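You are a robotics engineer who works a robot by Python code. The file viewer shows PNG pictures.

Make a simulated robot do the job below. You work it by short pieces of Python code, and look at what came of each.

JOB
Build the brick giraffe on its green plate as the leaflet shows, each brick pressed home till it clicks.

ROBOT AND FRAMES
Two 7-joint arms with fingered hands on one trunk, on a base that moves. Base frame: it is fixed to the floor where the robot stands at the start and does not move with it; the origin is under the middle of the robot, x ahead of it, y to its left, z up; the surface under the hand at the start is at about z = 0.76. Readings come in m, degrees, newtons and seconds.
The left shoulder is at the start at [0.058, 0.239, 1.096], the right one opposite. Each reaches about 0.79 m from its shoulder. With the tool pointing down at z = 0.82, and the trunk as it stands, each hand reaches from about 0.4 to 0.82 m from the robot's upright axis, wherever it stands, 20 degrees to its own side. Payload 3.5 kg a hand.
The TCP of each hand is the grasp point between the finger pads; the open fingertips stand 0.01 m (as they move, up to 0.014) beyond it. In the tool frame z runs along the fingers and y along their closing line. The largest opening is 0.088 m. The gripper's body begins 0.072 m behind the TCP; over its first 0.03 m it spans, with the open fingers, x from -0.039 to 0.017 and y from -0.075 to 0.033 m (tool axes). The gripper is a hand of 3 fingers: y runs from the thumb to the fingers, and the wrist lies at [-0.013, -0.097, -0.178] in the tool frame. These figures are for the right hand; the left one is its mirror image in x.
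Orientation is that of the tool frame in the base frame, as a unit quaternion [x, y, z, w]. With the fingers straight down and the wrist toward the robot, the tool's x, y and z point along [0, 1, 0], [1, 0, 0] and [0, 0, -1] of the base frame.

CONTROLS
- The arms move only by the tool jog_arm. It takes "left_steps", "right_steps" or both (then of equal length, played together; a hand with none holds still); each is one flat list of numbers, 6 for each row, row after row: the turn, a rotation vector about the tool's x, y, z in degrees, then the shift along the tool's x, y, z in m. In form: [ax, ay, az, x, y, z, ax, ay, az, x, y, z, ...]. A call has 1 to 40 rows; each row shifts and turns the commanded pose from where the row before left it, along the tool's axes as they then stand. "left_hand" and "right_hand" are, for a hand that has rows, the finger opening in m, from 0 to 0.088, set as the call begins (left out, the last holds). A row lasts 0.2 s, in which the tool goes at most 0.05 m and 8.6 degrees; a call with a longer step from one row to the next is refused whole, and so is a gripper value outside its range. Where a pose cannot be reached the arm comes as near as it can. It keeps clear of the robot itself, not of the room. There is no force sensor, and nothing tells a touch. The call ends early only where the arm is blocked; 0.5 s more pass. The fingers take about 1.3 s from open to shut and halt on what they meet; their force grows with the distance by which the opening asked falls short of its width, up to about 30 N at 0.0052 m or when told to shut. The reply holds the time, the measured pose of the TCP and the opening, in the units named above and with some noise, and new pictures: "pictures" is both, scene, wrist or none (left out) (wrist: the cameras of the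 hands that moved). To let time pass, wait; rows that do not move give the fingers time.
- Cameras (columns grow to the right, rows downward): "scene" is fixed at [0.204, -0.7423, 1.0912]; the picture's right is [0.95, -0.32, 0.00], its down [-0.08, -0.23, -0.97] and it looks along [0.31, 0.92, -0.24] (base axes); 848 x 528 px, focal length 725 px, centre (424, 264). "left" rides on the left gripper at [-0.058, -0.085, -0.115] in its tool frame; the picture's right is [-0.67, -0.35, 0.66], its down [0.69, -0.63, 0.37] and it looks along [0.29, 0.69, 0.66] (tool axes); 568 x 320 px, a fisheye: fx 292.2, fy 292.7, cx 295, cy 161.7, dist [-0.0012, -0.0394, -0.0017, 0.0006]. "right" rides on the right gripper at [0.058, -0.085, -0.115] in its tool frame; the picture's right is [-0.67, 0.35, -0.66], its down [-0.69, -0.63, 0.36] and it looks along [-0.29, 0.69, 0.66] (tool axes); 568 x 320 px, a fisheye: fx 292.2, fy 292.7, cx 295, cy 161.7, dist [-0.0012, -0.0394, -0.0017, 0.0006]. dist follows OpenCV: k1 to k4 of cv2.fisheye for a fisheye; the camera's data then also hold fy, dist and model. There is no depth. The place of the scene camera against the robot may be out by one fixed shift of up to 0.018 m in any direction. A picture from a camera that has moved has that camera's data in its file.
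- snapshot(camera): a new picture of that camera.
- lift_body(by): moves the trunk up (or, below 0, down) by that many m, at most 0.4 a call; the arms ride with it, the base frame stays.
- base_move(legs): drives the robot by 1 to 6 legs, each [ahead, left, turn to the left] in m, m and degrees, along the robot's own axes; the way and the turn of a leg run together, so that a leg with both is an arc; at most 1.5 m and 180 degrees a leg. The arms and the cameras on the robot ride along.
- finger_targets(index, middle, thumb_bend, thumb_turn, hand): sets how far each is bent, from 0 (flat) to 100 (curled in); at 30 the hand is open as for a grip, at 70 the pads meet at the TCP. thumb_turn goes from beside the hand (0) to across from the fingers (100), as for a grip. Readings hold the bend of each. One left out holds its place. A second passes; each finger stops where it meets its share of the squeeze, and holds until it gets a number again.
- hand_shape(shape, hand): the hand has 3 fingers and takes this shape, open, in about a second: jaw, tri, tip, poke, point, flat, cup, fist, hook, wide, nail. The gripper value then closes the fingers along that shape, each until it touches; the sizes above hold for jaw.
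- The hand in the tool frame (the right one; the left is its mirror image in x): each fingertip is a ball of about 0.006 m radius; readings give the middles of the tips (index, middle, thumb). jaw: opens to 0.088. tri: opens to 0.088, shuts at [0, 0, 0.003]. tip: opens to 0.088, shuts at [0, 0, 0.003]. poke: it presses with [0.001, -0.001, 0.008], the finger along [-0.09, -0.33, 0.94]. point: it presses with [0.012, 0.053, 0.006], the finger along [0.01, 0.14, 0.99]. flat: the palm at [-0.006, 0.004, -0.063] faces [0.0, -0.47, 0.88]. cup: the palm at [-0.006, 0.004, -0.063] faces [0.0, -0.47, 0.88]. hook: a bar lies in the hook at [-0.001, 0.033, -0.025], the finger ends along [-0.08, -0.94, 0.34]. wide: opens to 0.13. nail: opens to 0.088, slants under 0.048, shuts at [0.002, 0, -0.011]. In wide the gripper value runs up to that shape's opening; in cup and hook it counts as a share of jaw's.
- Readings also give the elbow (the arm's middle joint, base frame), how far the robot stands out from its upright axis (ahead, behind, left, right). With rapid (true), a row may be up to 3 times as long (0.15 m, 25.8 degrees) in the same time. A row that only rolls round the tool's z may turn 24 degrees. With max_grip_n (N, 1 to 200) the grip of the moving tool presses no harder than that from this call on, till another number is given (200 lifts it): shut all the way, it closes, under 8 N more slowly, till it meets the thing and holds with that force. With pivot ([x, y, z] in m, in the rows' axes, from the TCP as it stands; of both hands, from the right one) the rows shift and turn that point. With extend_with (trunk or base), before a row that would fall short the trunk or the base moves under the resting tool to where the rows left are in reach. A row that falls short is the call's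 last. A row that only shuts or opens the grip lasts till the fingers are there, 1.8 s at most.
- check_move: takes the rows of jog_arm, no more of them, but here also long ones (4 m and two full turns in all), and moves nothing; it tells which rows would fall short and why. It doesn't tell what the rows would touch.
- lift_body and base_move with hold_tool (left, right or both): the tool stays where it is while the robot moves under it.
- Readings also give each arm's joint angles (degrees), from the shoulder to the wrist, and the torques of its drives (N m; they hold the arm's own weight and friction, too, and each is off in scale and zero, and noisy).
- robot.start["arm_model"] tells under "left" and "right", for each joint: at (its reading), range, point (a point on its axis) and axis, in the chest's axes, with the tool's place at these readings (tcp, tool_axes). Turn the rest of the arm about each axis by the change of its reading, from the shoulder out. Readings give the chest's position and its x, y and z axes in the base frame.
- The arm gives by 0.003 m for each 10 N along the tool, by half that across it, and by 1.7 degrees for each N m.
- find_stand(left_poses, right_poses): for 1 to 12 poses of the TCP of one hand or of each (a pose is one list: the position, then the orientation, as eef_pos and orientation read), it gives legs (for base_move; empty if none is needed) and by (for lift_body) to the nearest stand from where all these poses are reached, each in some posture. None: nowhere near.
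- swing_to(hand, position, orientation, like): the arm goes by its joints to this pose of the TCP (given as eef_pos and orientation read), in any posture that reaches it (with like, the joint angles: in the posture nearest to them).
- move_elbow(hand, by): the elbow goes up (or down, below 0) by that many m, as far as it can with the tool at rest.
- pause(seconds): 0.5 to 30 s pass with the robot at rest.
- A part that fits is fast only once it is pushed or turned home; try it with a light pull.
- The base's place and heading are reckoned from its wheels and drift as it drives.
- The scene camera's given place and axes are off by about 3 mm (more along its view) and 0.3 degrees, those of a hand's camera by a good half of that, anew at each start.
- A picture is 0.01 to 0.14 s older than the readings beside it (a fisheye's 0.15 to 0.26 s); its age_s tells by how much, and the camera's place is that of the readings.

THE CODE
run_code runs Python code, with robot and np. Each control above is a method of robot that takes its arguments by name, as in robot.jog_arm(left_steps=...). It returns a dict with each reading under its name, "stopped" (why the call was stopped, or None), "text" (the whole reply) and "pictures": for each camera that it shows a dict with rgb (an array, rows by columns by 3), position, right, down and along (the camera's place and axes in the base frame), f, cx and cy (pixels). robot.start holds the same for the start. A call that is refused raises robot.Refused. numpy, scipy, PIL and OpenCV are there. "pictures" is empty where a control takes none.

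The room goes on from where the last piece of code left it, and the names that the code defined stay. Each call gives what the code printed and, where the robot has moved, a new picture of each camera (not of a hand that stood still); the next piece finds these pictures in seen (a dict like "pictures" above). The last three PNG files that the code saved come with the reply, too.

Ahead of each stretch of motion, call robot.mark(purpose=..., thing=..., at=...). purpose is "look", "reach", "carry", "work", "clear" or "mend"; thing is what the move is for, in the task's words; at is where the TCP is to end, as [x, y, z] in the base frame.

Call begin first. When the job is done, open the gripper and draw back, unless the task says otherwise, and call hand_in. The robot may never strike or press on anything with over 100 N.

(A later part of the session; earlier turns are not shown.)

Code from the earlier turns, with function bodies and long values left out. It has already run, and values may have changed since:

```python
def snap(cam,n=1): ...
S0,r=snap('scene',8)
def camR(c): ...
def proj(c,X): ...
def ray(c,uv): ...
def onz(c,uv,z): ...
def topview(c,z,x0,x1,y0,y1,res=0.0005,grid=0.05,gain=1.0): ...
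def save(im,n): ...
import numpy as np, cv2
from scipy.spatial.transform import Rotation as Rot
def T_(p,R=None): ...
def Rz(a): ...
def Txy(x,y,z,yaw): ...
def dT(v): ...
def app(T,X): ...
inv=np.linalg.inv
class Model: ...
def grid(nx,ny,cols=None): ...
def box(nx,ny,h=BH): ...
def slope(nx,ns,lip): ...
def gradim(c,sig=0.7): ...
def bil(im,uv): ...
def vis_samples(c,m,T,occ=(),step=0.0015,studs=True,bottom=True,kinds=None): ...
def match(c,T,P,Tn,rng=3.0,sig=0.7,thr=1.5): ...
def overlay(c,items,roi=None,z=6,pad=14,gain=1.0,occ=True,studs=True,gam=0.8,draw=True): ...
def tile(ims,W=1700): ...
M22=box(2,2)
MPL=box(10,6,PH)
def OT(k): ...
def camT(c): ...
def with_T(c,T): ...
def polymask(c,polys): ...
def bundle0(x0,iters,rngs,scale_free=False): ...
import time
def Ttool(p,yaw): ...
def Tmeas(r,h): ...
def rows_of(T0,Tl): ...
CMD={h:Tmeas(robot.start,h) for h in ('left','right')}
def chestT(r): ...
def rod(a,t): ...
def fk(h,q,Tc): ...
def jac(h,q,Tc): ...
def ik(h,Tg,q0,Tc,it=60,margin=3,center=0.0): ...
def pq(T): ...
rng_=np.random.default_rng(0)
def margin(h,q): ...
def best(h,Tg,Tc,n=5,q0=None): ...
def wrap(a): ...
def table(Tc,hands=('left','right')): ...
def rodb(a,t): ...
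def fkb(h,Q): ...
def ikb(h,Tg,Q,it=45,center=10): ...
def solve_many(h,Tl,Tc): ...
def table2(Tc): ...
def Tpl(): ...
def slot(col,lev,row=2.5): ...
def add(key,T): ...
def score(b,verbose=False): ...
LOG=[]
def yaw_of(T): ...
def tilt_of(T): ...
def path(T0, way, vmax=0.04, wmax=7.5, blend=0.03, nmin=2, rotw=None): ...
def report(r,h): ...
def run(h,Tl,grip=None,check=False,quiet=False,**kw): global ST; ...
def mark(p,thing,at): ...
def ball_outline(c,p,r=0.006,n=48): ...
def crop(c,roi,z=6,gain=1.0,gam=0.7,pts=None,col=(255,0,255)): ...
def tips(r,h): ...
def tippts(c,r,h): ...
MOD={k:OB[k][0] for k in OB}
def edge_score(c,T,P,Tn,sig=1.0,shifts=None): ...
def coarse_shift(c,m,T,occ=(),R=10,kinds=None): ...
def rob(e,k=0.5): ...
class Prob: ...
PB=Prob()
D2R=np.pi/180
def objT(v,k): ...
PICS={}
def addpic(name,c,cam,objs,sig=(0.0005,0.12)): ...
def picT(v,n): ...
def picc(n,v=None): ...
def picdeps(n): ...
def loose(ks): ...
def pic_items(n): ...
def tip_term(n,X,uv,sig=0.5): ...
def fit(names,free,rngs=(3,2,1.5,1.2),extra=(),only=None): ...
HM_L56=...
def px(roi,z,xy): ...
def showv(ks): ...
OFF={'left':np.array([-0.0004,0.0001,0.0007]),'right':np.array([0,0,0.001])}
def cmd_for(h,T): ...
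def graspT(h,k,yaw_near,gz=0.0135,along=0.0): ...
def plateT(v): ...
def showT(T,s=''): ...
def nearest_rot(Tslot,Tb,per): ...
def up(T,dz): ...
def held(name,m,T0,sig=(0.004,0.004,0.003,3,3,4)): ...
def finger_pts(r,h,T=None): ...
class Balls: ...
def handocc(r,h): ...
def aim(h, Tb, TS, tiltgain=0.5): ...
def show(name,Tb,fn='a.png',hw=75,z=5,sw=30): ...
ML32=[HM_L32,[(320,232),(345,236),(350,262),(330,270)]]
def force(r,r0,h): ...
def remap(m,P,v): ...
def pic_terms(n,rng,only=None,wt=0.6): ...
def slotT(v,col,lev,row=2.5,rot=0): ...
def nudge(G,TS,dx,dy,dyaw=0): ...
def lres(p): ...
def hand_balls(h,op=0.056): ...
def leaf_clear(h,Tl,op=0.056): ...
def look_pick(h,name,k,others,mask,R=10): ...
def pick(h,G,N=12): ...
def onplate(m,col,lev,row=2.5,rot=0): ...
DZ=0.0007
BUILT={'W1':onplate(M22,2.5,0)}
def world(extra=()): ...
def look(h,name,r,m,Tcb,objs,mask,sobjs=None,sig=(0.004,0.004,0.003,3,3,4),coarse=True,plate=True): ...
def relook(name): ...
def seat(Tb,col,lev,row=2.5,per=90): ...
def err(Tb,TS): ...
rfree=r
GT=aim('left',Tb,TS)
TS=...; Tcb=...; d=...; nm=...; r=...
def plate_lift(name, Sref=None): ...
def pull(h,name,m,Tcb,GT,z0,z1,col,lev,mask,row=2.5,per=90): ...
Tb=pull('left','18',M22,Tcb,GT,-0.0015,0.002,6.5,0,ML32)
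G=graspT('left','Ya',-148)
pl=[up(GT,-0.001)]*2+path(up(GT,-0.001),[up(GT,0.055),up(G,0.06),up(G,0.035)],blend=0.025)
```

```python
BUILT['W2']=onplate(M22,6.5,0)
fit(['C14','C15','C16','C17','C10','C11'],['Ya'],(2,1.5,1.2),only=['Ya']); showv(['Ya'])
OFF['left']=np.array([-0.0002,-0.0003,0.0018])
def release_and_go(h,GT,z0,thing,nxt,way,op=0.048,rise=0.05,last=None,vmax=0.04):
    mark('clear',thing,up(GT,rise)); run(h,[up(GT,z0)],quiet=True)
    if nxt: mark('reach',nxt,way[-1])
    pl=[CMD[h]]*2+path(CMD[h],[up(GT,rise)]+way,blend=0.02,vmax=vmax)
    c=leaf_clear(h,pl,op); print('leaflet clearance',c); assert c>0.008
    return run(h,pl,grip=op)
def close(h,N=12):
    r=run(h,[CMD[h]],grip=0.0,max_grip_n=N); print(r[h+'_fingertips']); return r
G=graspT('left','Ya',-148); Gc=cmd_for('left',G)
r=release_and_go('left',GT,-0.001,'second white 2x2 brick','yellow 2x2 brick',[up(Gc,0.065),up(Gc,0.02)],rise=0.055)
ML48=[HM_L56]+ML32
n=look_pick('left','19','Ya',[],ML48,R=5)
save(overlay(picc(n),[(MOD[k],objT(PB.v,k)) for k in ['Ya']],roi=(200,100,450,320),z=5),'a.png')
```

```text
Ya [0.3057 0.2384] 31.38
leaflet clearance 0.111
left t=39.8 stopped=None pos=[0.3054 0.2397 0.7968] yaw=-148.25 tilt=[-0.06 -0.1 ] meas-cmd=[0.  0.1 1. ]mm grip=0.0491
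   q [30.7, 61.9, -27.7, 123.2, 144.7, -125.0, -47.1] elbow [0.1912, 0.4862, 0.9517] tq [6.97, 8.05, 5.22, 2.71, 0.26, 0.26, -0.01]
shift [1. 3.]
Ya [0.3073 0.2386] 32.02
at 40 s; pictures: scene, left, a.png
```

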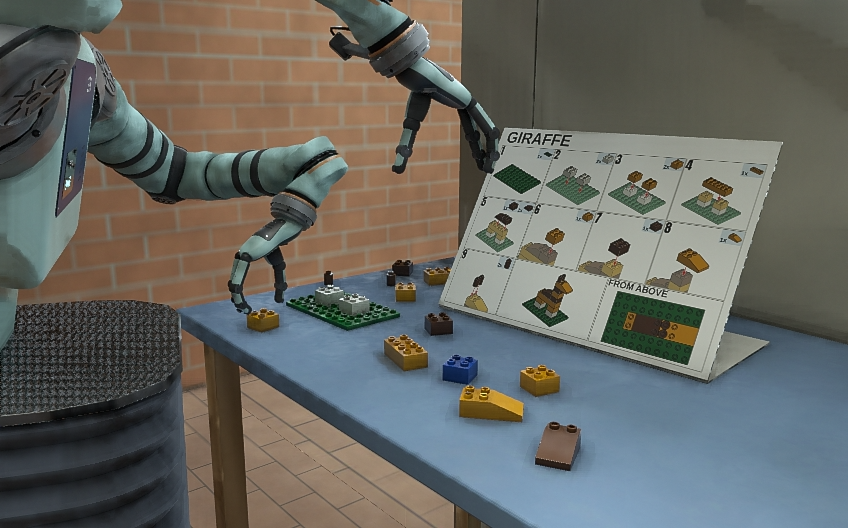

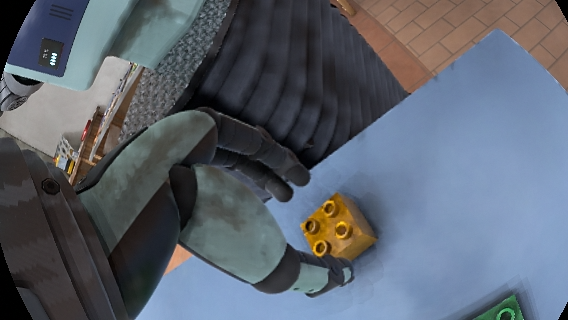

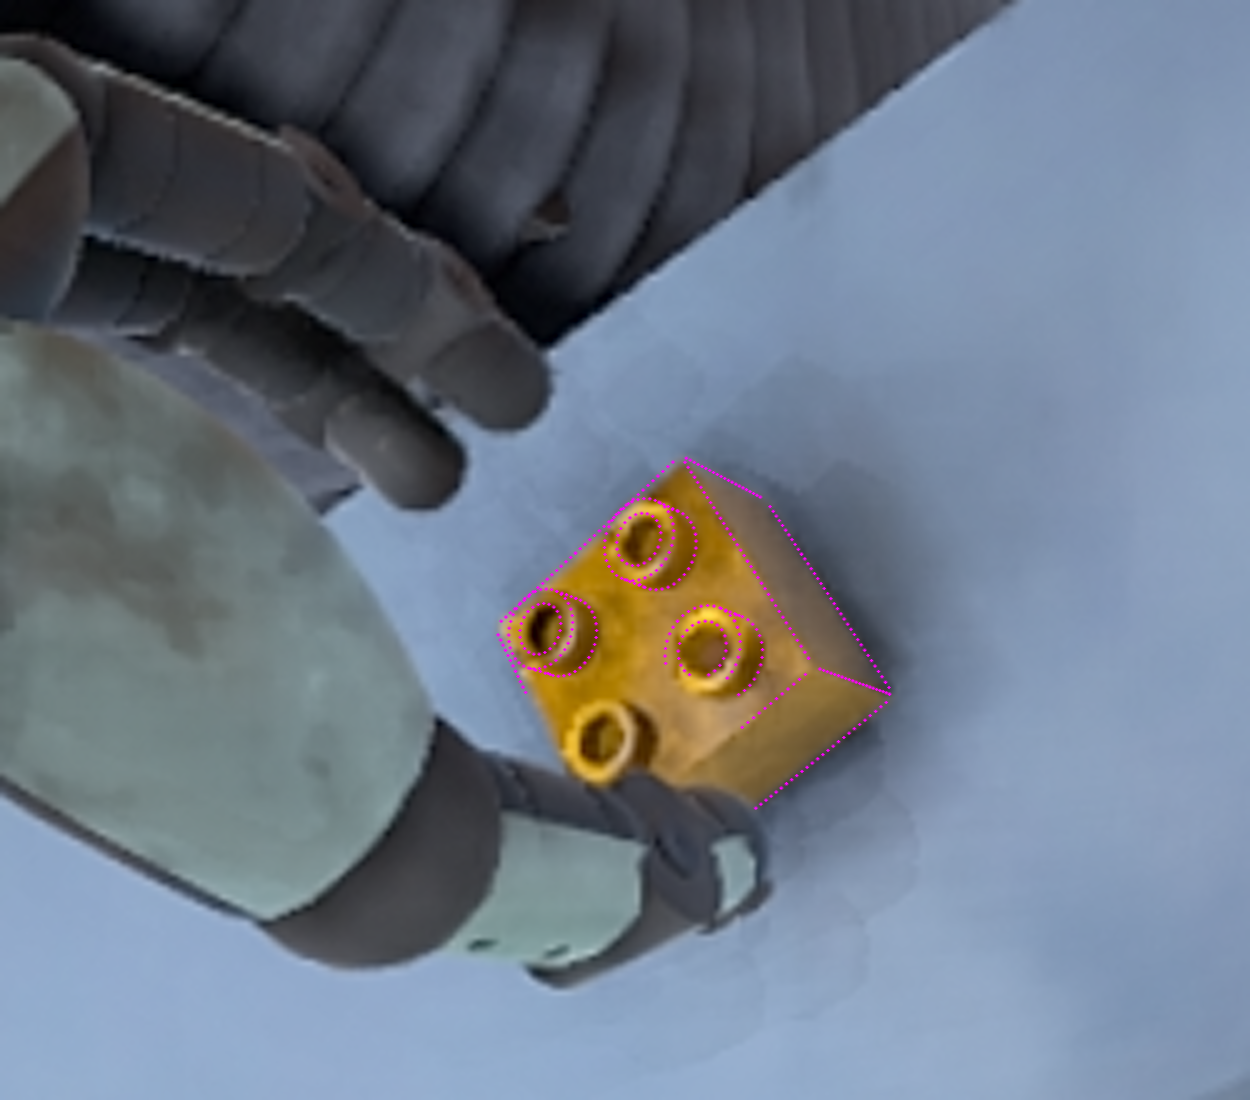

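```python
PB.v['Ya']=np.array([0.3062,0.2385,31.7*D2R])
def Tavg(Tl): return T_(np.mean([T[:3,3] for T in Tl],0),Rot.from_matrix([T[:3,:3] for T in Tl]).mean().as_matrix())
for i,(h,C,rr) in enumerate(LOG): print(i,rr['clock'],end='; ')
def cmd_at(t): return [C for h,C,rr in LOG if abs(rr['clock']-t)<0.01][0]
Ms=[inv(cmd_at(t))@picT(PB.v,n) for t,n in((10.3,'L3'),(11.1,'C4'),(30.4,'C14'),(31.0,'C15'))]
print(); [showT(M) for M in Ms]; MC={'left':Tavg(Ms)}
TCB22=inv(picT(PB.v,'C15'))@PICS['C15']['objs']['H'][1](PB.v); showT(MC['left']@TCB22)
def descend_close(h,G,N=12):
    Gc=cmd_for(h,G); run(h,path(CMD[h],[Gc],vmax=0.012),quiet=True); return close(h,N)
G=graspT('left','Ya',-148,gz=0.013)
r=descend_close('left',G)
def carry(h,thing,m,Tgb,col,lev,yaw,name,mask,row=2.5,per=90,lift=0.05,over=0.04,hov=0.009,via=(),extra=('X4','XB'),off=(0,0)):
    global rfree
    TS=seat(Ttool([0,0,0],yaw)@Tgb,col,lev,row,per); GT=T_(plateT(PB.v)[:3,:3]@[off[0],off[1],0])@TS@inv(Tgb)
    mark('carry',thing,GT); A=up(CMD[h],lift); B=up(GT,over)
    pl=path(CMD[h],[A]+list(via)+[B,up(GT,hov)],vmax=0.04,blend=0.02); c=leaf_clear(h,pl,0.032); print('leaflet clearance',c); assert c>0.008
    ck=robot.check_move(**{h+'_steps':rows_of(CMD[h],pl)}); assert 'short' not in ck['text'],ck['text']
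    r=run(h,pl); rfree=r; print(r[h+'_fingertips'])
    Tb,Tcb=look(h,name,r,m,inv(MC[h])@Tgb,world(extra),mask,sobjs=world()); TS=seat(Tb,col,lev,row,per); err(Tb,TS); show(name,Tb); return Tb,Tcb,TS
Tgb=MC['left']@TCB22; Tgb[2,3]-=0.001
Tb,Tcb,TS=carry('left','yellow 2x2 brick',M22,Tgb,2.5,1,-69,'20',ML32,lift=0.06,over=0.035)
```

```text
0 3.7; 1 5.8; 2 7.8; 3 10.3; 4 11.1; 5 12.0; 6 13.0; 7 13.9; 8 15.1; 9 16.1; 10 16.8; 11 17.8; 12 18.3; 13 22.8; 14 24.9; 15 26.6; 16 30.4; 17 31.0; 18 32.0; 19 33.1; 20 34.0; 21 34.7; 22 39.8; 
 [ -58.17  -82.28 -115.08] [ -41.9   -46.79 -130.7 ]
 [ -58.16  -81.56 -116.1 ] [ -41.61  -46.96 -131.02]
 [ -58.02  -81.35 -114.6 ] [ -41.62  -47.26 -130.9 ]
 [ -58.61  -81.42 -115.88] [ -41.93  -47.05 -130.94]
 [-0.49 -2.74 14.63] [130.42 122.81   0.94]
left t=42.7 stopped=None pos=[0.3051 0.2397 0.7779] yaw=-148.25 tilt=[-0.06 -0.1 ] meas-cmd=[-0.8  0.   2.6]mm grip=0.0247
   q [29.0, 59.7, -28.4, 121.2, 141.3, -125.1, -49.1] elbow [0.186, 0.4793, 0.9381] tq [6.99, 7.52, 4.84, 2.42, 0.33, 0.19, 0.01]
[[-0.0052, 0.0172, 0.0038], [0.0103, 0.0184, 0.003], [0.0, -0.0223, 0.002]]
leaflet clearance 0.14
left t=46.5 stopped=None pos=[0.4144 0.3072 0.8117] yaw=-70.89 tilt=[0.96 0.51] meas-cmd=[-0.7  0.9  2.7]mm grip=0.0245
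   q [13.1, 62.8, -0.8, 115.1, 115.4, -87.8, -19.8] elbow [0.1242, 0.5056, 0.9449] tq [5.36, 10.38, 5.97, 2.45, 0.18, 0.36, 0.03]
[[-0.0052, 0.0158, 0.0036], [0.0103, 0.0167, 0.0033], [0.0004, -0.0221, 0.0025]]
pC20 [ 0.33 -1.21  0.76] [0.18 0.08 0.14]
h20 [ 0.14 -0.59  1.08] [ 0.52 -1.3  -0.84]
PL [0.4255 0.2797] -66.66
ERR plate axes (to head, away, up) mm [-0.83  1.07  8.8 ] deg [ 0.53 -1.35 -1.65]
at 46 s; pictures: scene, left, a.png
```

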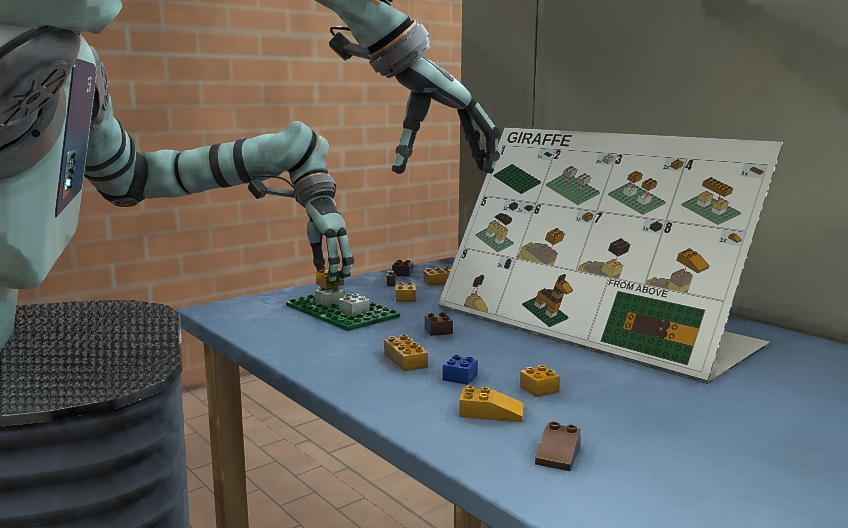

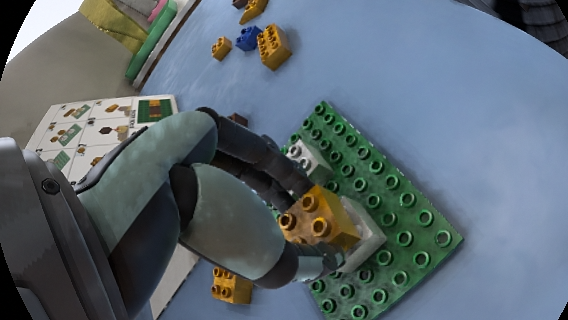

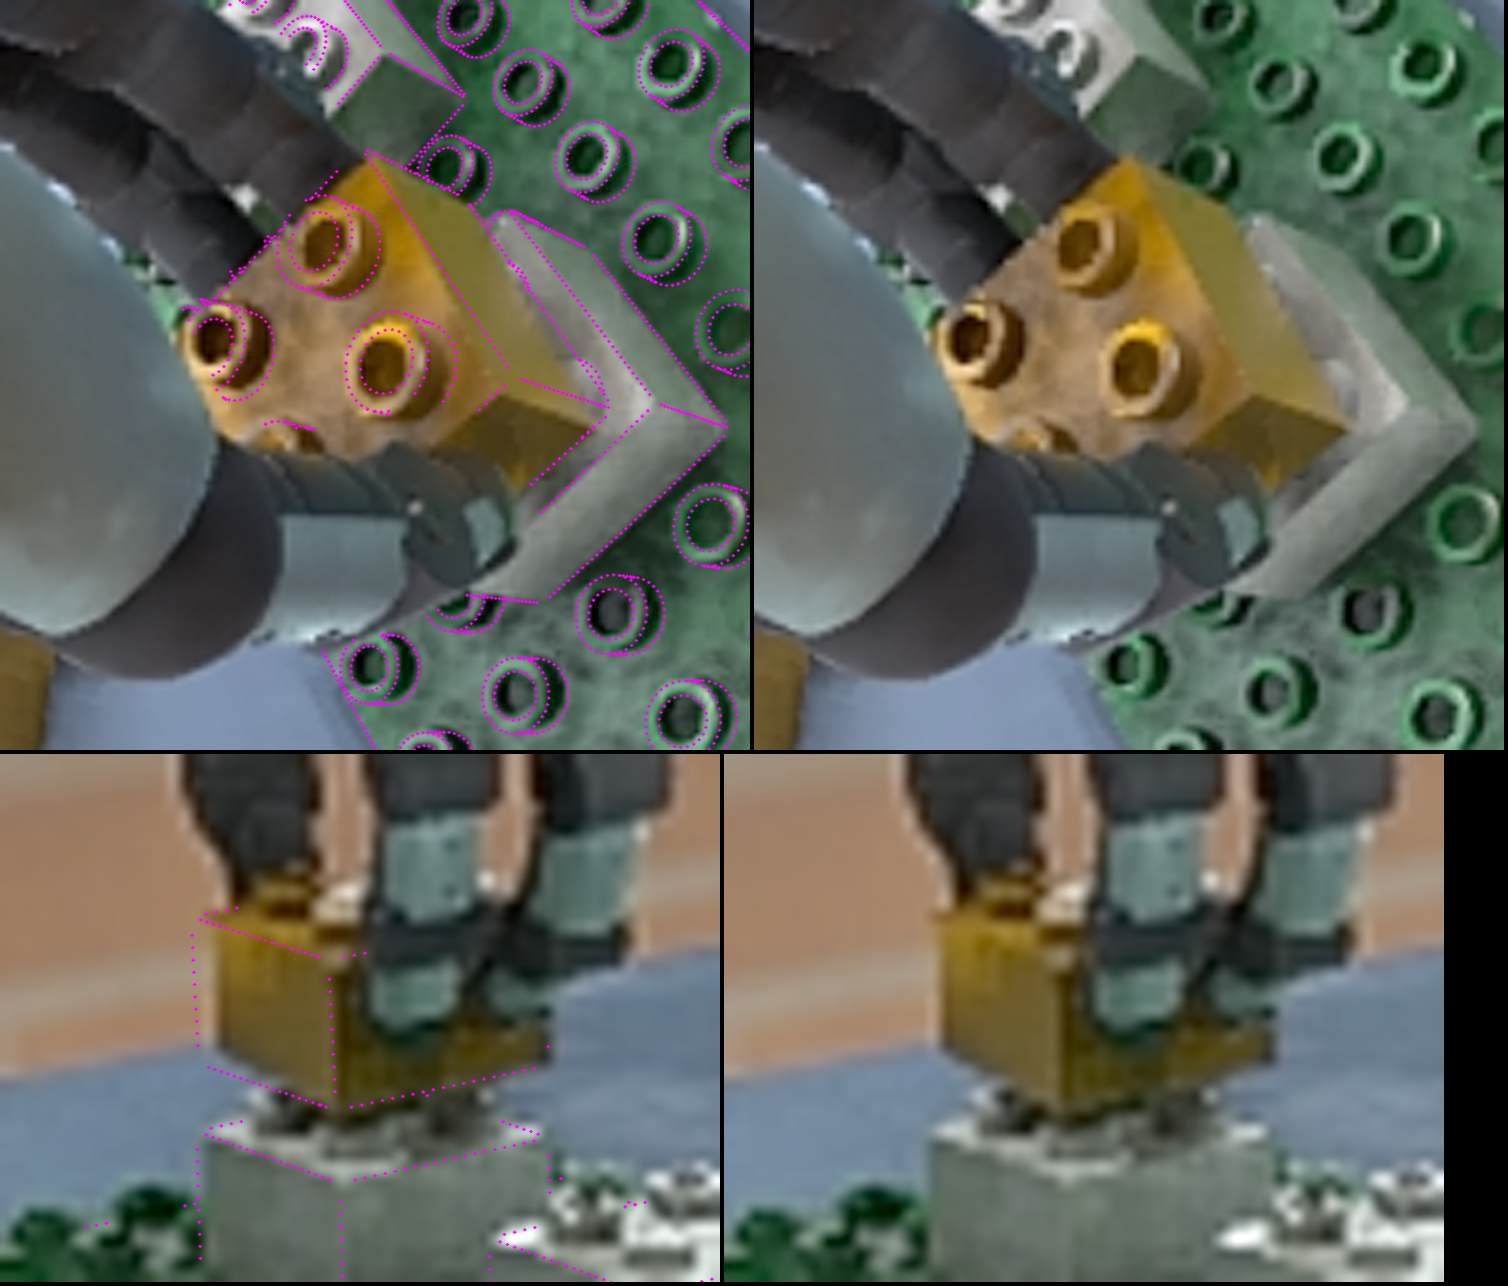

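```python
def held_score(names,hv,V,sig):
    # V: candidates (n,6) -> mean edge strength over the pictures
    tot=np.zeros(len(V)); keep=PB.v[hv].copy()
    for n,wt in names:
        c=picc(n); m,f,d=PICS[n]['objs']['H']; its=pic_items(n); T=[T for (mm,T),k in zip(its,PICS[n]['objs']) if k=='H'][0]
        sc=PICS[n]['cam']=='scene'
        P,Tn,K=vis_samples(c,m,T,its,step=0.0015,kinds=(0,1) if sc else (0,1,2,3,5)); P=remap(m,P,PB.v)
        if len(P)<6: continue
        T0=T@inv(dT(keep)); R=Rot.from_rotvec(V[:,3:]).as_matrix()
        X=app(T0,np.einsum('nij,pj->npi',R,P)+V[:,None,:3]); X2=app(T0,np.einsum('nij,pj->npi',R,P+Tn*1e-4)+V[:,None,:3])
        uv=proj(c,X); t=proj(c,X2)-uv; t/=np.linalg.norm(t,axis=-1,keepdims=True)+1e-12; gx,gy=gradim(c,sig)
        g=np.linalg.norm(-bil(gx,uv)*t[...,1:2]+bil(gy,uv)*t[...,0:1],axis=-1); w=np.where(K>=2,0.6,1)
        tot+=wt*(np.sqrt(g)*w).sum(1)/w.sum()
    return tot
def search_held(name,spread=(0.002,0.002,0.0015,4,4,4),N=700,cn=None,sn=None):
    hv='h'+name; names=[(cn or 'C'+name,1.0),(sn or 'S'+name,0.35)]; sp=np.array(spread)*[1,1,1,D2R,D2R,D2R]; piv=np.array([0,0,0.014])
    def pert(V,s):
        d=rng_.normal(size=V.shape)*s; d[:,:3]+=piv-Rot.from_rotvec(d[:,3:]).apply(piv); return V+d
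    V=pert(np.tile(PB.v[hv],(N*2,1)),sp); V[0]=PB.v[hv]
    for it,(f,sg) in enumerate([(0.4,1.0),(0.25,1.0),(0.15,1.0),(0.08,0.7),(0.05,0.7)]):
        s=held_score(names,hv,V,sg); top=V[np.argsort(-s)[:max(4,40>>it)]]; V=np.vstack([top,pert(top[rng_.integers(len(top),size=N)],sp*f)])
    s=held_score(names,hv,V,0.7); old=held_score(names,hv,PB.v[hv][None],0.7)[0]; PB.v[hv]=V[s.argmax()].copy(); print('edge score',round(old,2),'->',round(s.max(),2))
t=time.time(); search_held('20'); print(time.time()-t); PB.sig['h20']=np.array([0.004,0.004,0.003,6*D2R,6*D2R,6*D2R])
fit(['C20','S20'],['pC20','h20','PL'],(1.5,1.2,1.2)); Tb=PICS['C20']['objs']['H'][1](PB.v); Tcb=inv(picT(PB.v,'C20'))@Tb; TS=seat(Tb,2.5,1); err(Tb,TS); show('20',Tb)
```

```text
edge score 4.89 -> 5.83
1.750493049621582
ERR plate axes (to head, away, up) mm [-0.27  2.35  8.48] deg [ 2.08  0.27 -5.93]
at 46 s; pictures: a.png
```

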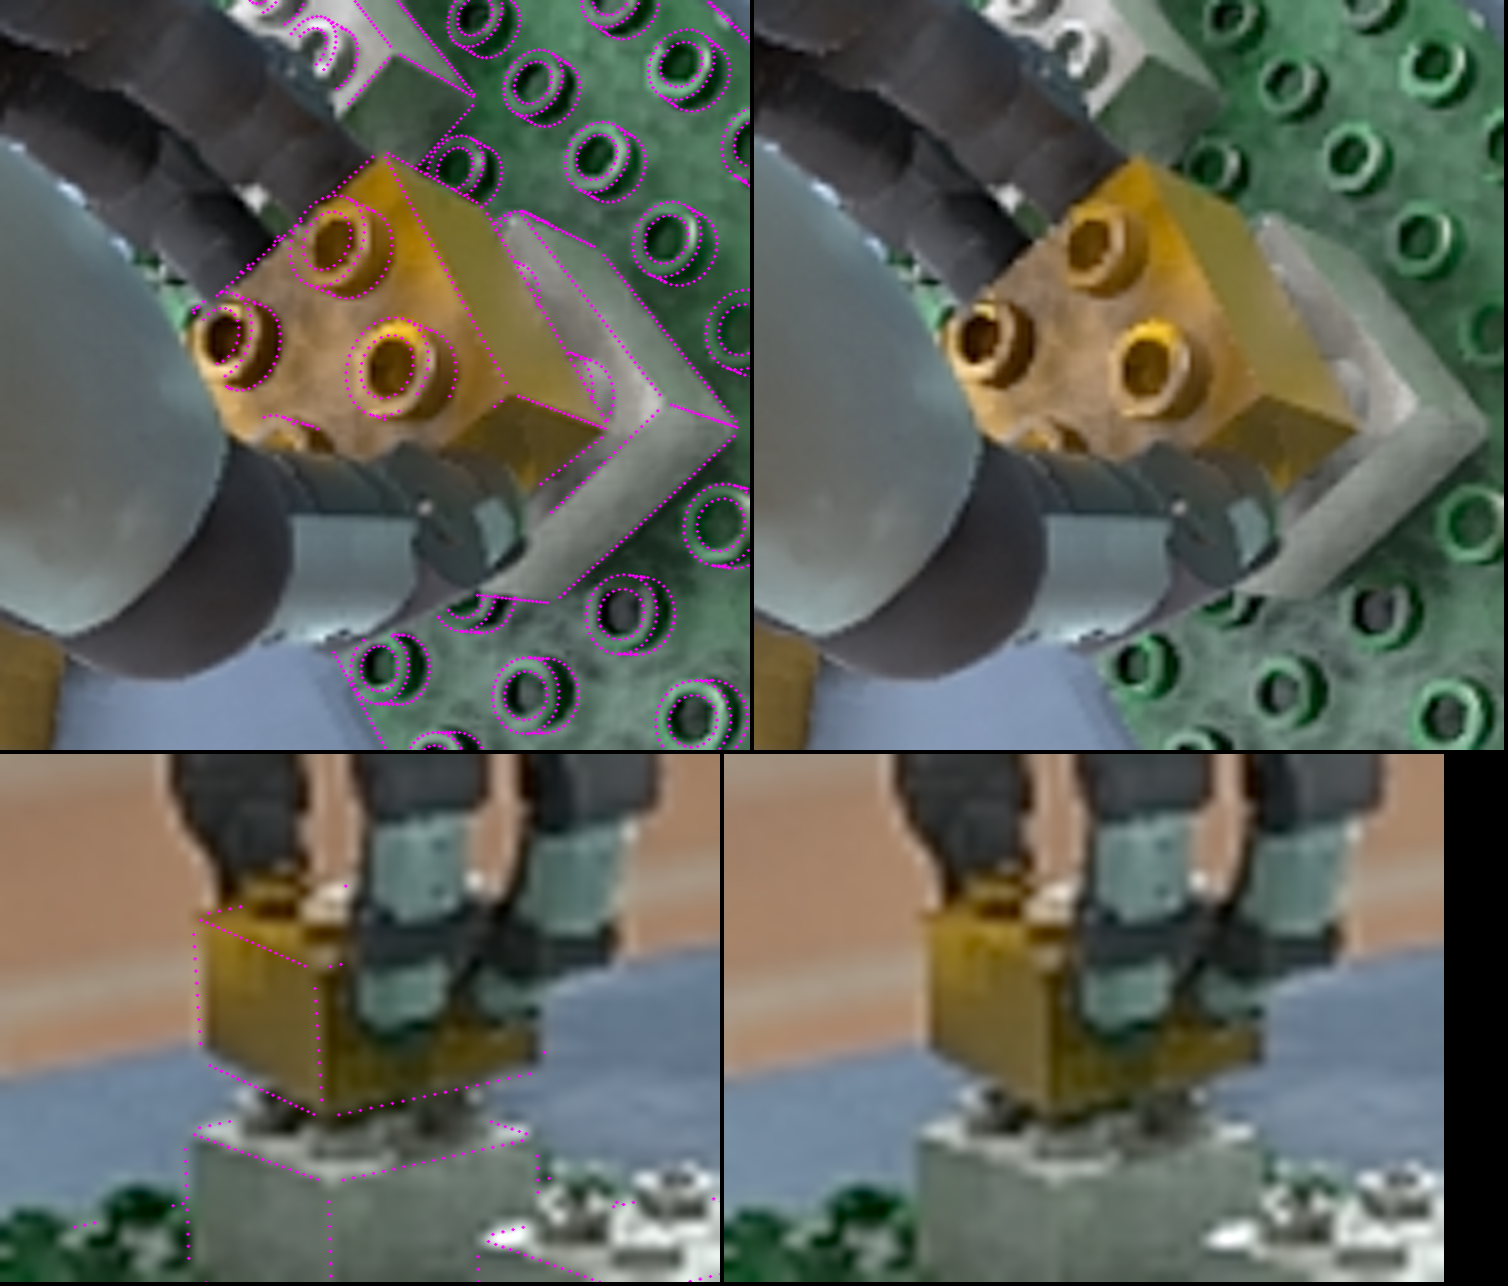

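```python
def look(h,name,r,m,Tcb,objs,mask,sobjs=None,sig=(0.004,0.004,0.003,6,6,6),spread=(0.002,0.002,0.0015,3,3,4),plate=True):
    C,_=snap(h,5); S,_=snap('scene',2); C['mask']=polymask(C,mask); S['mask']=S0['mask']
    o=dict(objs); addpic('C'+name,C,h,o,sig=(0.0012,0.12)); T0=picT(PB.v,'C'+name)@Tcb
    o['H']=held('h'+name,m,T0,sig)
    so=dict(sobjs or {}); so['H']=o['H']; so['F']=handocc(r,h); addpic('S'+name,S,'scene',so)
    PB.add('PL',PB.v['PL'],[0.0015,0.0015,1*D2R]); ks=[k for k in o if k!='H']
    fit(['S'+name],['PL'],(2,1.5),only=ks)
    c0=picT(PB.v,'C'+name); fit(['C'+name],['pC'+name],(4,3,3,2),only=ks); fit(['C'+name,'S'+name],['pC'+name,'PL'],(2,1.5),only=ks)
    D=inv(T0)@picT(PB.v,'C'+name)@Tcb; PB.v['h'+name]=np.r_[D[:3,3],Rot.from_matrix(D[:3,:3]).as_rotvec()]; PB.mean['h'+name]=PB.v['h'+name].copy()
    search_held(name,spread)
    fit(['C'+name,'S'+name],['pC'+name,'h'+name,'PL'],(1.5,1.2,1.2))
    showv(['pC'+name,'PL'])
    Tb=T0@dT(PB.v['h'+name]); return Tb,inv(picT(PB.v,'C'+name))@Tb
CUR={}
def setcur(**k): CUR.update(k)
def relk(name,r,Tcb,spread=(0.001,0.001,0.001,1.5,1.5,2)):
    Tb,Tcb=look(CUR['h'],name,r,CUR['m'],Tcb,world(CUR.get('extra',('X4','XB'))),CUR['mask'],sobjs=world(),spread=spread); TS=seat(Tb,CUR['col'],CUR['lev'],CUR['row'],CUR['per']); d,w=err(Tb,TS); return Tb,Tcb,TS,d,w
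setcur(h='left',m=M22,mask=ML32,col=2.5,lev=1,row=2.5,per=90)
GT=aim('left',Tb,TS,0.8)
r=run('left',[up(Tavg([GT,up(CMD['left'],-0.0085)]),0.0078),up(GT,0.007),up(GT,0.006)]); rfree=r; print(r['left_fingertips'])
Tb,Tcb,TS,d,w=relk('21',r,Tcb); show('21',Tb)
```

```text
left t=47.3 stopped=None pos=[0.414  0.3066 0.808 ] yaw=-65.18 tilt=[-0.4  -0.32] meas-cmd=[0.3 1.3 1.4]mm grip=0.0245
   q [11.8, 61.7, 0.1, 116.1, 112.2, -86.4, -14.4] elbow [0.1183, 0.502, 0.9433] tq [5.41, 9.71, 5.32, 2.44, 0.24, 0.31, 0.0]
[[-0.0052, 0.0158, 0.0036], [0.0103, 0.0167, 0.0033], [0.0004, -0.0221, 0.0025]]
edge score 5.44 -> 5.75
pC21 [-1.52 -1.63 -1.9 ] [ 0.05 -0.04 -0.01]
PL [0.426 0.28 ] -66.96
ERR plate axes (to head, away, up) mm [-1.13  1.17  6.55] deg [ 0.64  0.04 -0.05]
at 47 s; pictures: scene, left, a.png
```

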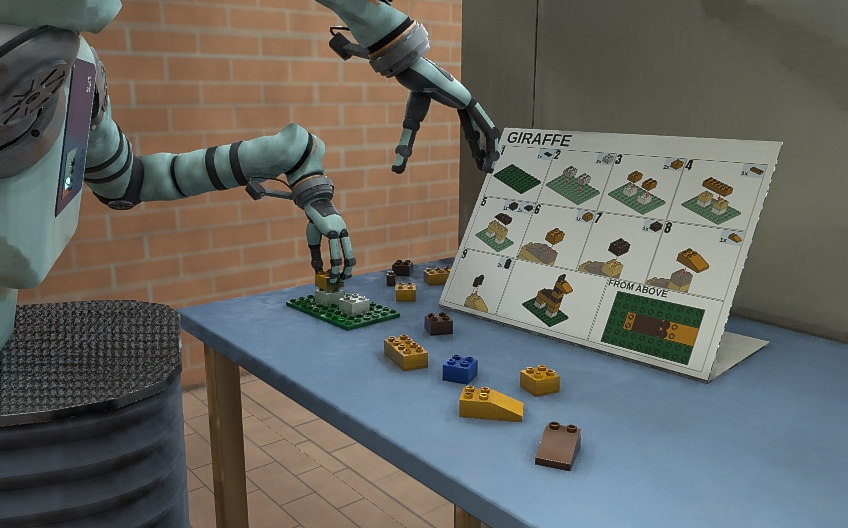

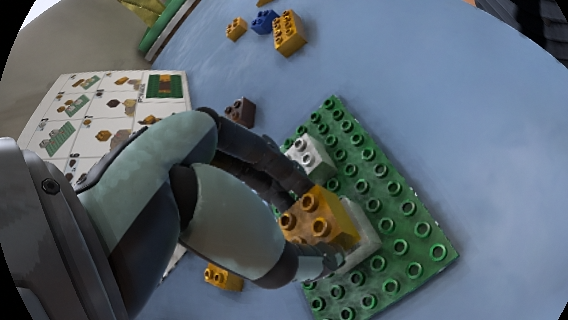

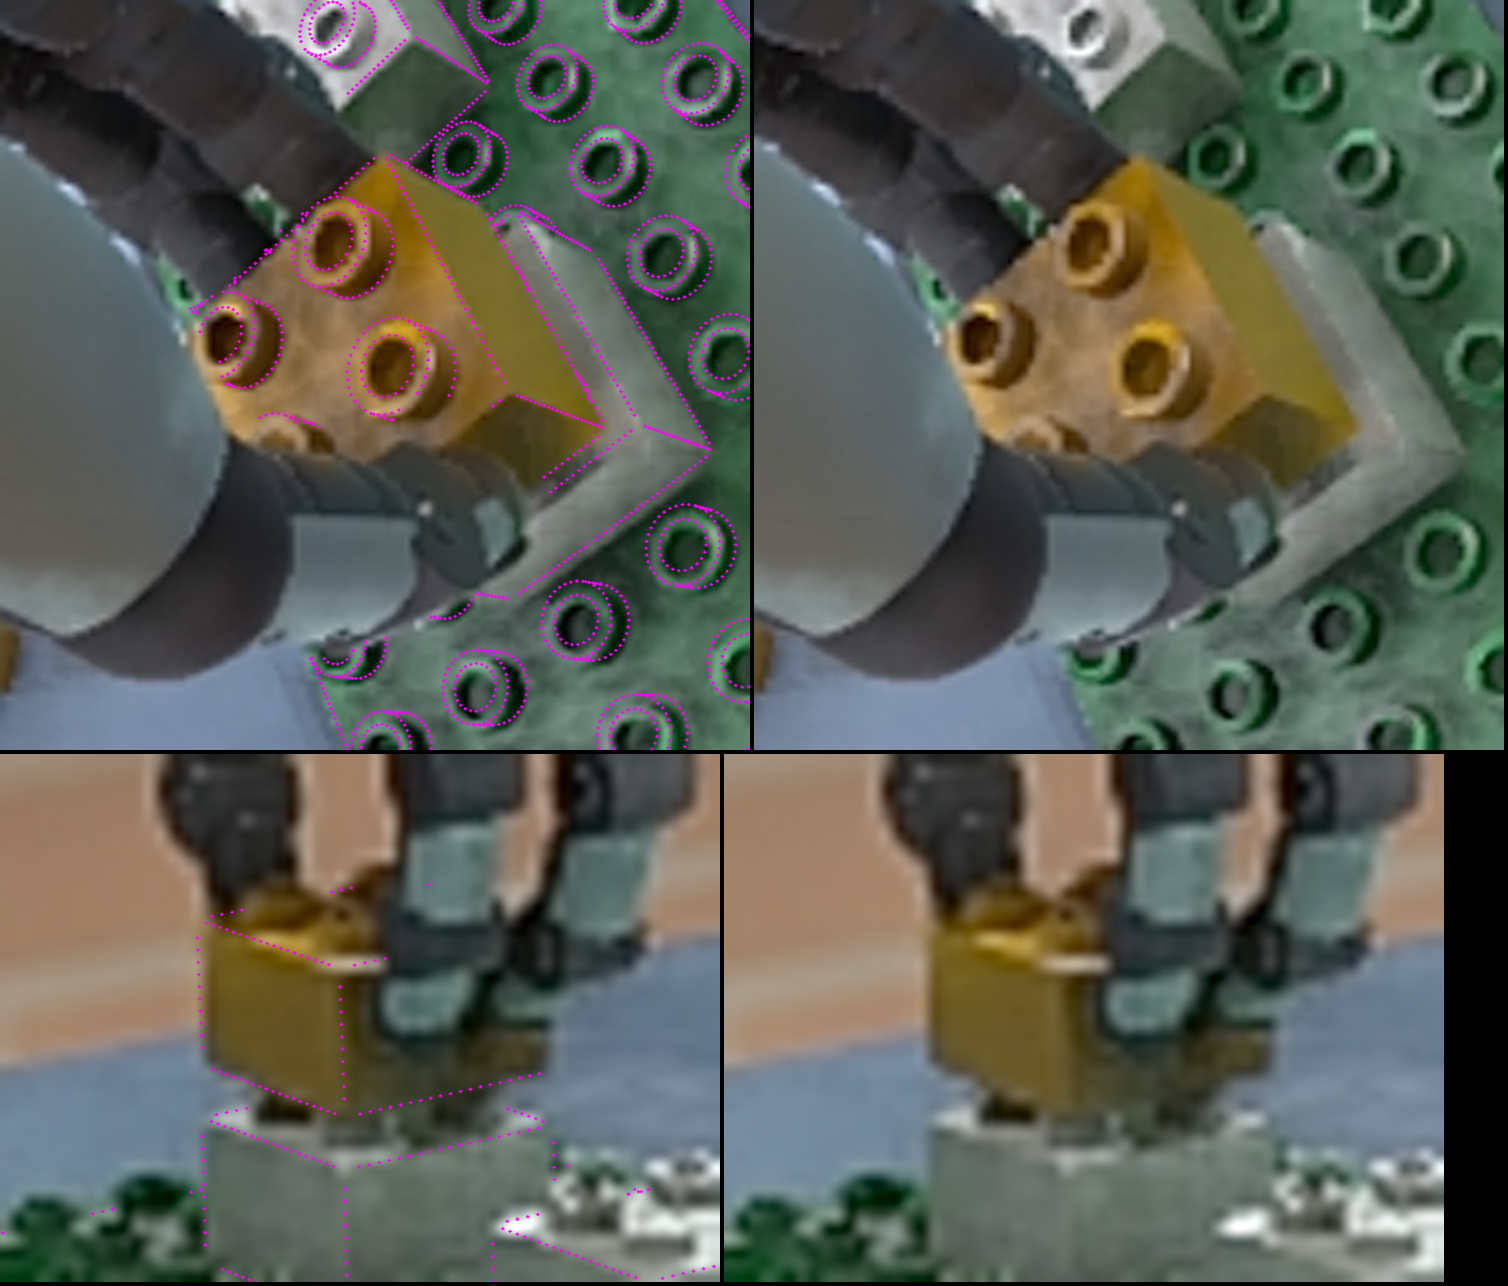

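```python
def start_and_press(n0,thing,Tb,Tcb,TS,depth=-0.008,tol=0.0006,light=0.002):
    global GT
    h=CUR['h']; GT=aim(h,Tb,TS,0.5); z=(inv(TS)@Tb)[2,3]
    mark('work',thing,GT)
    zs=np.linspace(max(z-0.0003,0.0055),light,4)
    r=run(h,[up(GT,zs[0])]+[up(GT,q) for q in zs[1:]],quiet=True); print('force',force(r,rfree,h))
    nm=str(n0); Tb,Tcb,TS,d,w=relk(nm,r,Tcb); ok=False
    if np.hypot(d[0],d[1])<tol and d[2]<0.0044 and abs(w[2])<1.5:
        n=int(np.ceil((light-depth)/0.0025)); r=run(h,[up(GT,q) for q in np.linspace(light,depth,n+1)[1:]]); print('force',force(r,rfree,h),r[h+'_fingertips']); nm=str(n0)+'p'
        Tb,Tcb,TS,d,w=relk(nm,r,Tcb); ok=True
    show(nm,Tb); return Tb,Tcb,TS,ok
Tb,Tcb,TS,ok=start_and_press(22,'yellow 2x2 brick',Tb,Tcb,TS)
```

```text
force [-0.11    1.0689  7.2115]
edge score 5.78 -> 5.97
pC22 [-0.1  -1.05  1.59] [ 0.1  -0.02 -0.  ]
PL [0.4258 0.2801] -66.94
ERR plate axes (to head, away, up) mm [1.29 0.11 3.21] deg [ 0.37  0.2  -0.4 ]
at 48 s; pictures: scene, a.png
```

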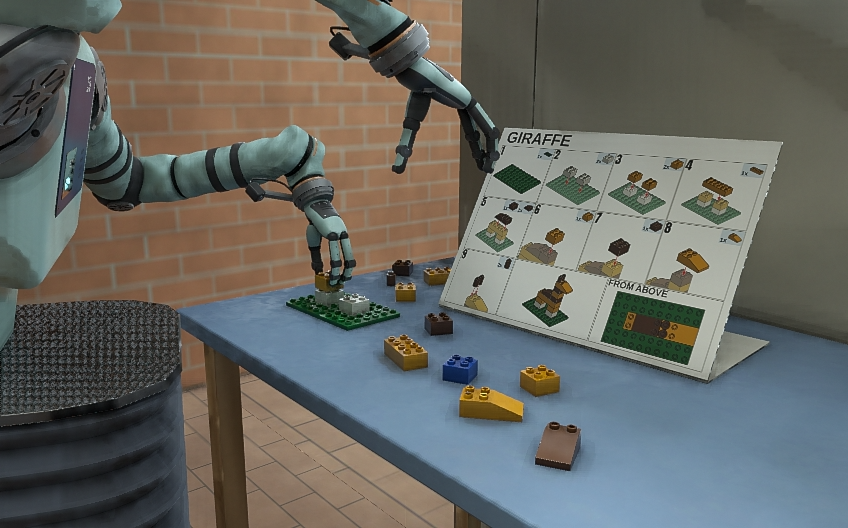

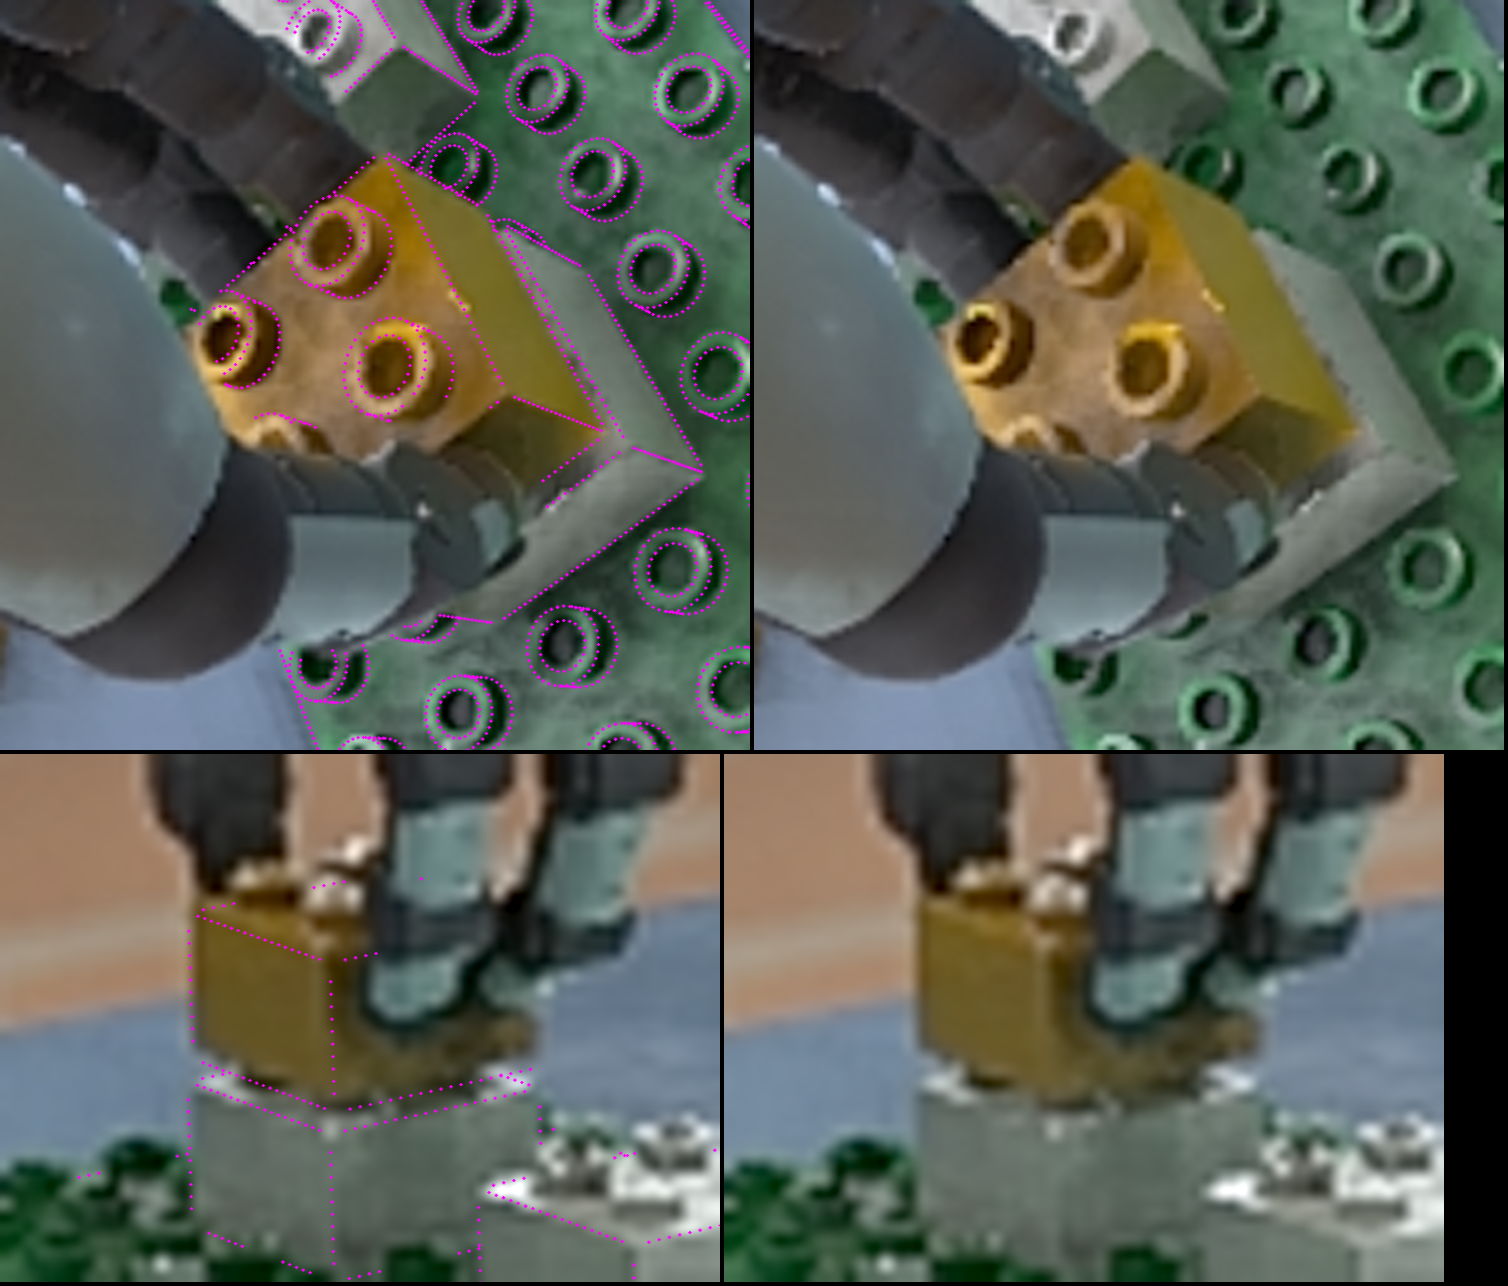

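```python
def picT(v,n):
    p=PICS[n]
    if p['cam']=='scene':
        T=p['T']@dT(v['scene'])
        return T@T_([v['ss'+n][0],v['ss'+n][1],0]) if 'ss'+n in v else T
    return p['T']@dT(v['m'+p['cam']])@dT(v['p'+n])
def picdeps(n): return (['scene']+(['ss'+n] if 'ss'+n in PB.v else [])) if PICS[n]['cam']=='scene' else ['m'+PICS[n]['cam'],'p'+n]
def fine(name,verbose=True):
    cn,sn,hv='C'+name,'S'+name,'h'+name
    m,f,d=PICS[sn]['objs']['H']; dirn=app(f(PB.v),[0,0,0.015])-picT(PB.v,cn)[:3,3]; dirn/=np.linalg.norm(dirn)
    PB.add('ry'+name,[0.0],0.002); PB.add('ss'+sn,[0,0],0.0008); PB.add('PL',PB.v['PL'],[0.001,0.001,0.5*D2R])
    PICS[cn]['objs']['H']=(m,lambda v:T_(dirn*v['ry'+name][0])@f(v),[hv,'ry'+name])
    for rng in (1.5,1.5,1.2,1.0):
        terms=pic_terms(cn,rng)+pic_terms(sn,rng,only=['PL'],wt=0.5)+pic_terms(sn,rng,only=[k for k in PICS[sn]['objs'] if k!='PL'],wt=1.6)
        PB.solve(terms,['p'+cn,hv,'PL','ry'+name,'ss'+sn],2)
    if verbose: print('ray',(PB.v['ry'+name]*1000).round(2),'ss',(PB.v['ss'+sn]*1000).round(2),'sd',(PB.sd[hv][:3]*1000).round(2))
    Tb=f(PB.v); return Tb,inv(picT(PB.v,cn))@Tb
keepPL=PB.v['PL'].copy()
for nm,col,lev,pl0 in (('15',6.5,0,[0.426,0.2795,-67.7]),('16',6.5,0,[0.426,0.2795,-67.7]),('17',6.5,0,[0.426,0.2795,-67.7]),('20',2.5,1,[0.4258,0.280,-66.9]),('21',2.5,1,[0.4258,0.280,-66.9]),('22',2.5,1,[0.4258,0.280,-66.9])):
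    PB.v['PL']=np.array(pl0)*[1,1,D2R]; print(nm,end=' '); Tb,Tcb=fine(nm); TS=seat(Tb,col,lev); err(Tb,TS)
show('22',Tb,sw=20)
```

```text
15 ray [-0.72] ss [0.22 0.  ] sd [0.33 0.26 0.24]
ERR plate axes (to head, away, up) mm [0.12 0.7  6.47] deg [-0.28  0.21  0.08]
16 ray [-0.24] ss [-0.    0.09] sd [0.34 0.26 0.25]
ERR plate axes (to head, away, up) mm [-0.22 -0.15  3.68] deg [ 0.62 -0.05  0.25]
17 ray [-0.38] ss [-0.13  0.09] sd [0.39 0.27 0.31]
ERR plate axes (to head, away, up) mm [-0.2  -0.05  0.14] deg [0.44 0.24 0.16]
20 ray [0.22] ss [-0.6   0.29] sd [0.65 0.45 0.27]
ERR plate axes (to head, away, up) mm [-0.44  2.33  8.89] deg [ 2.26  0.46 -5.84]
21 ray [-0.62] ss [-0.05 -0.02] sd [0.65 0.46 0.25]
ERR plate axes (to head, away, up) mm [-0.89  1.31  6.43] deg [ 1.02  1.12 -0.04]
22 ray [0.21] ss [-0.17  0.  ] sd [0.66 0.46 0.3 ]
ERR plate axes (to head, away, up) mm [1.09 0.03 3.51] deg [ 0.51  0.21 -0.43]
at 48 s; pictures: a.png
```

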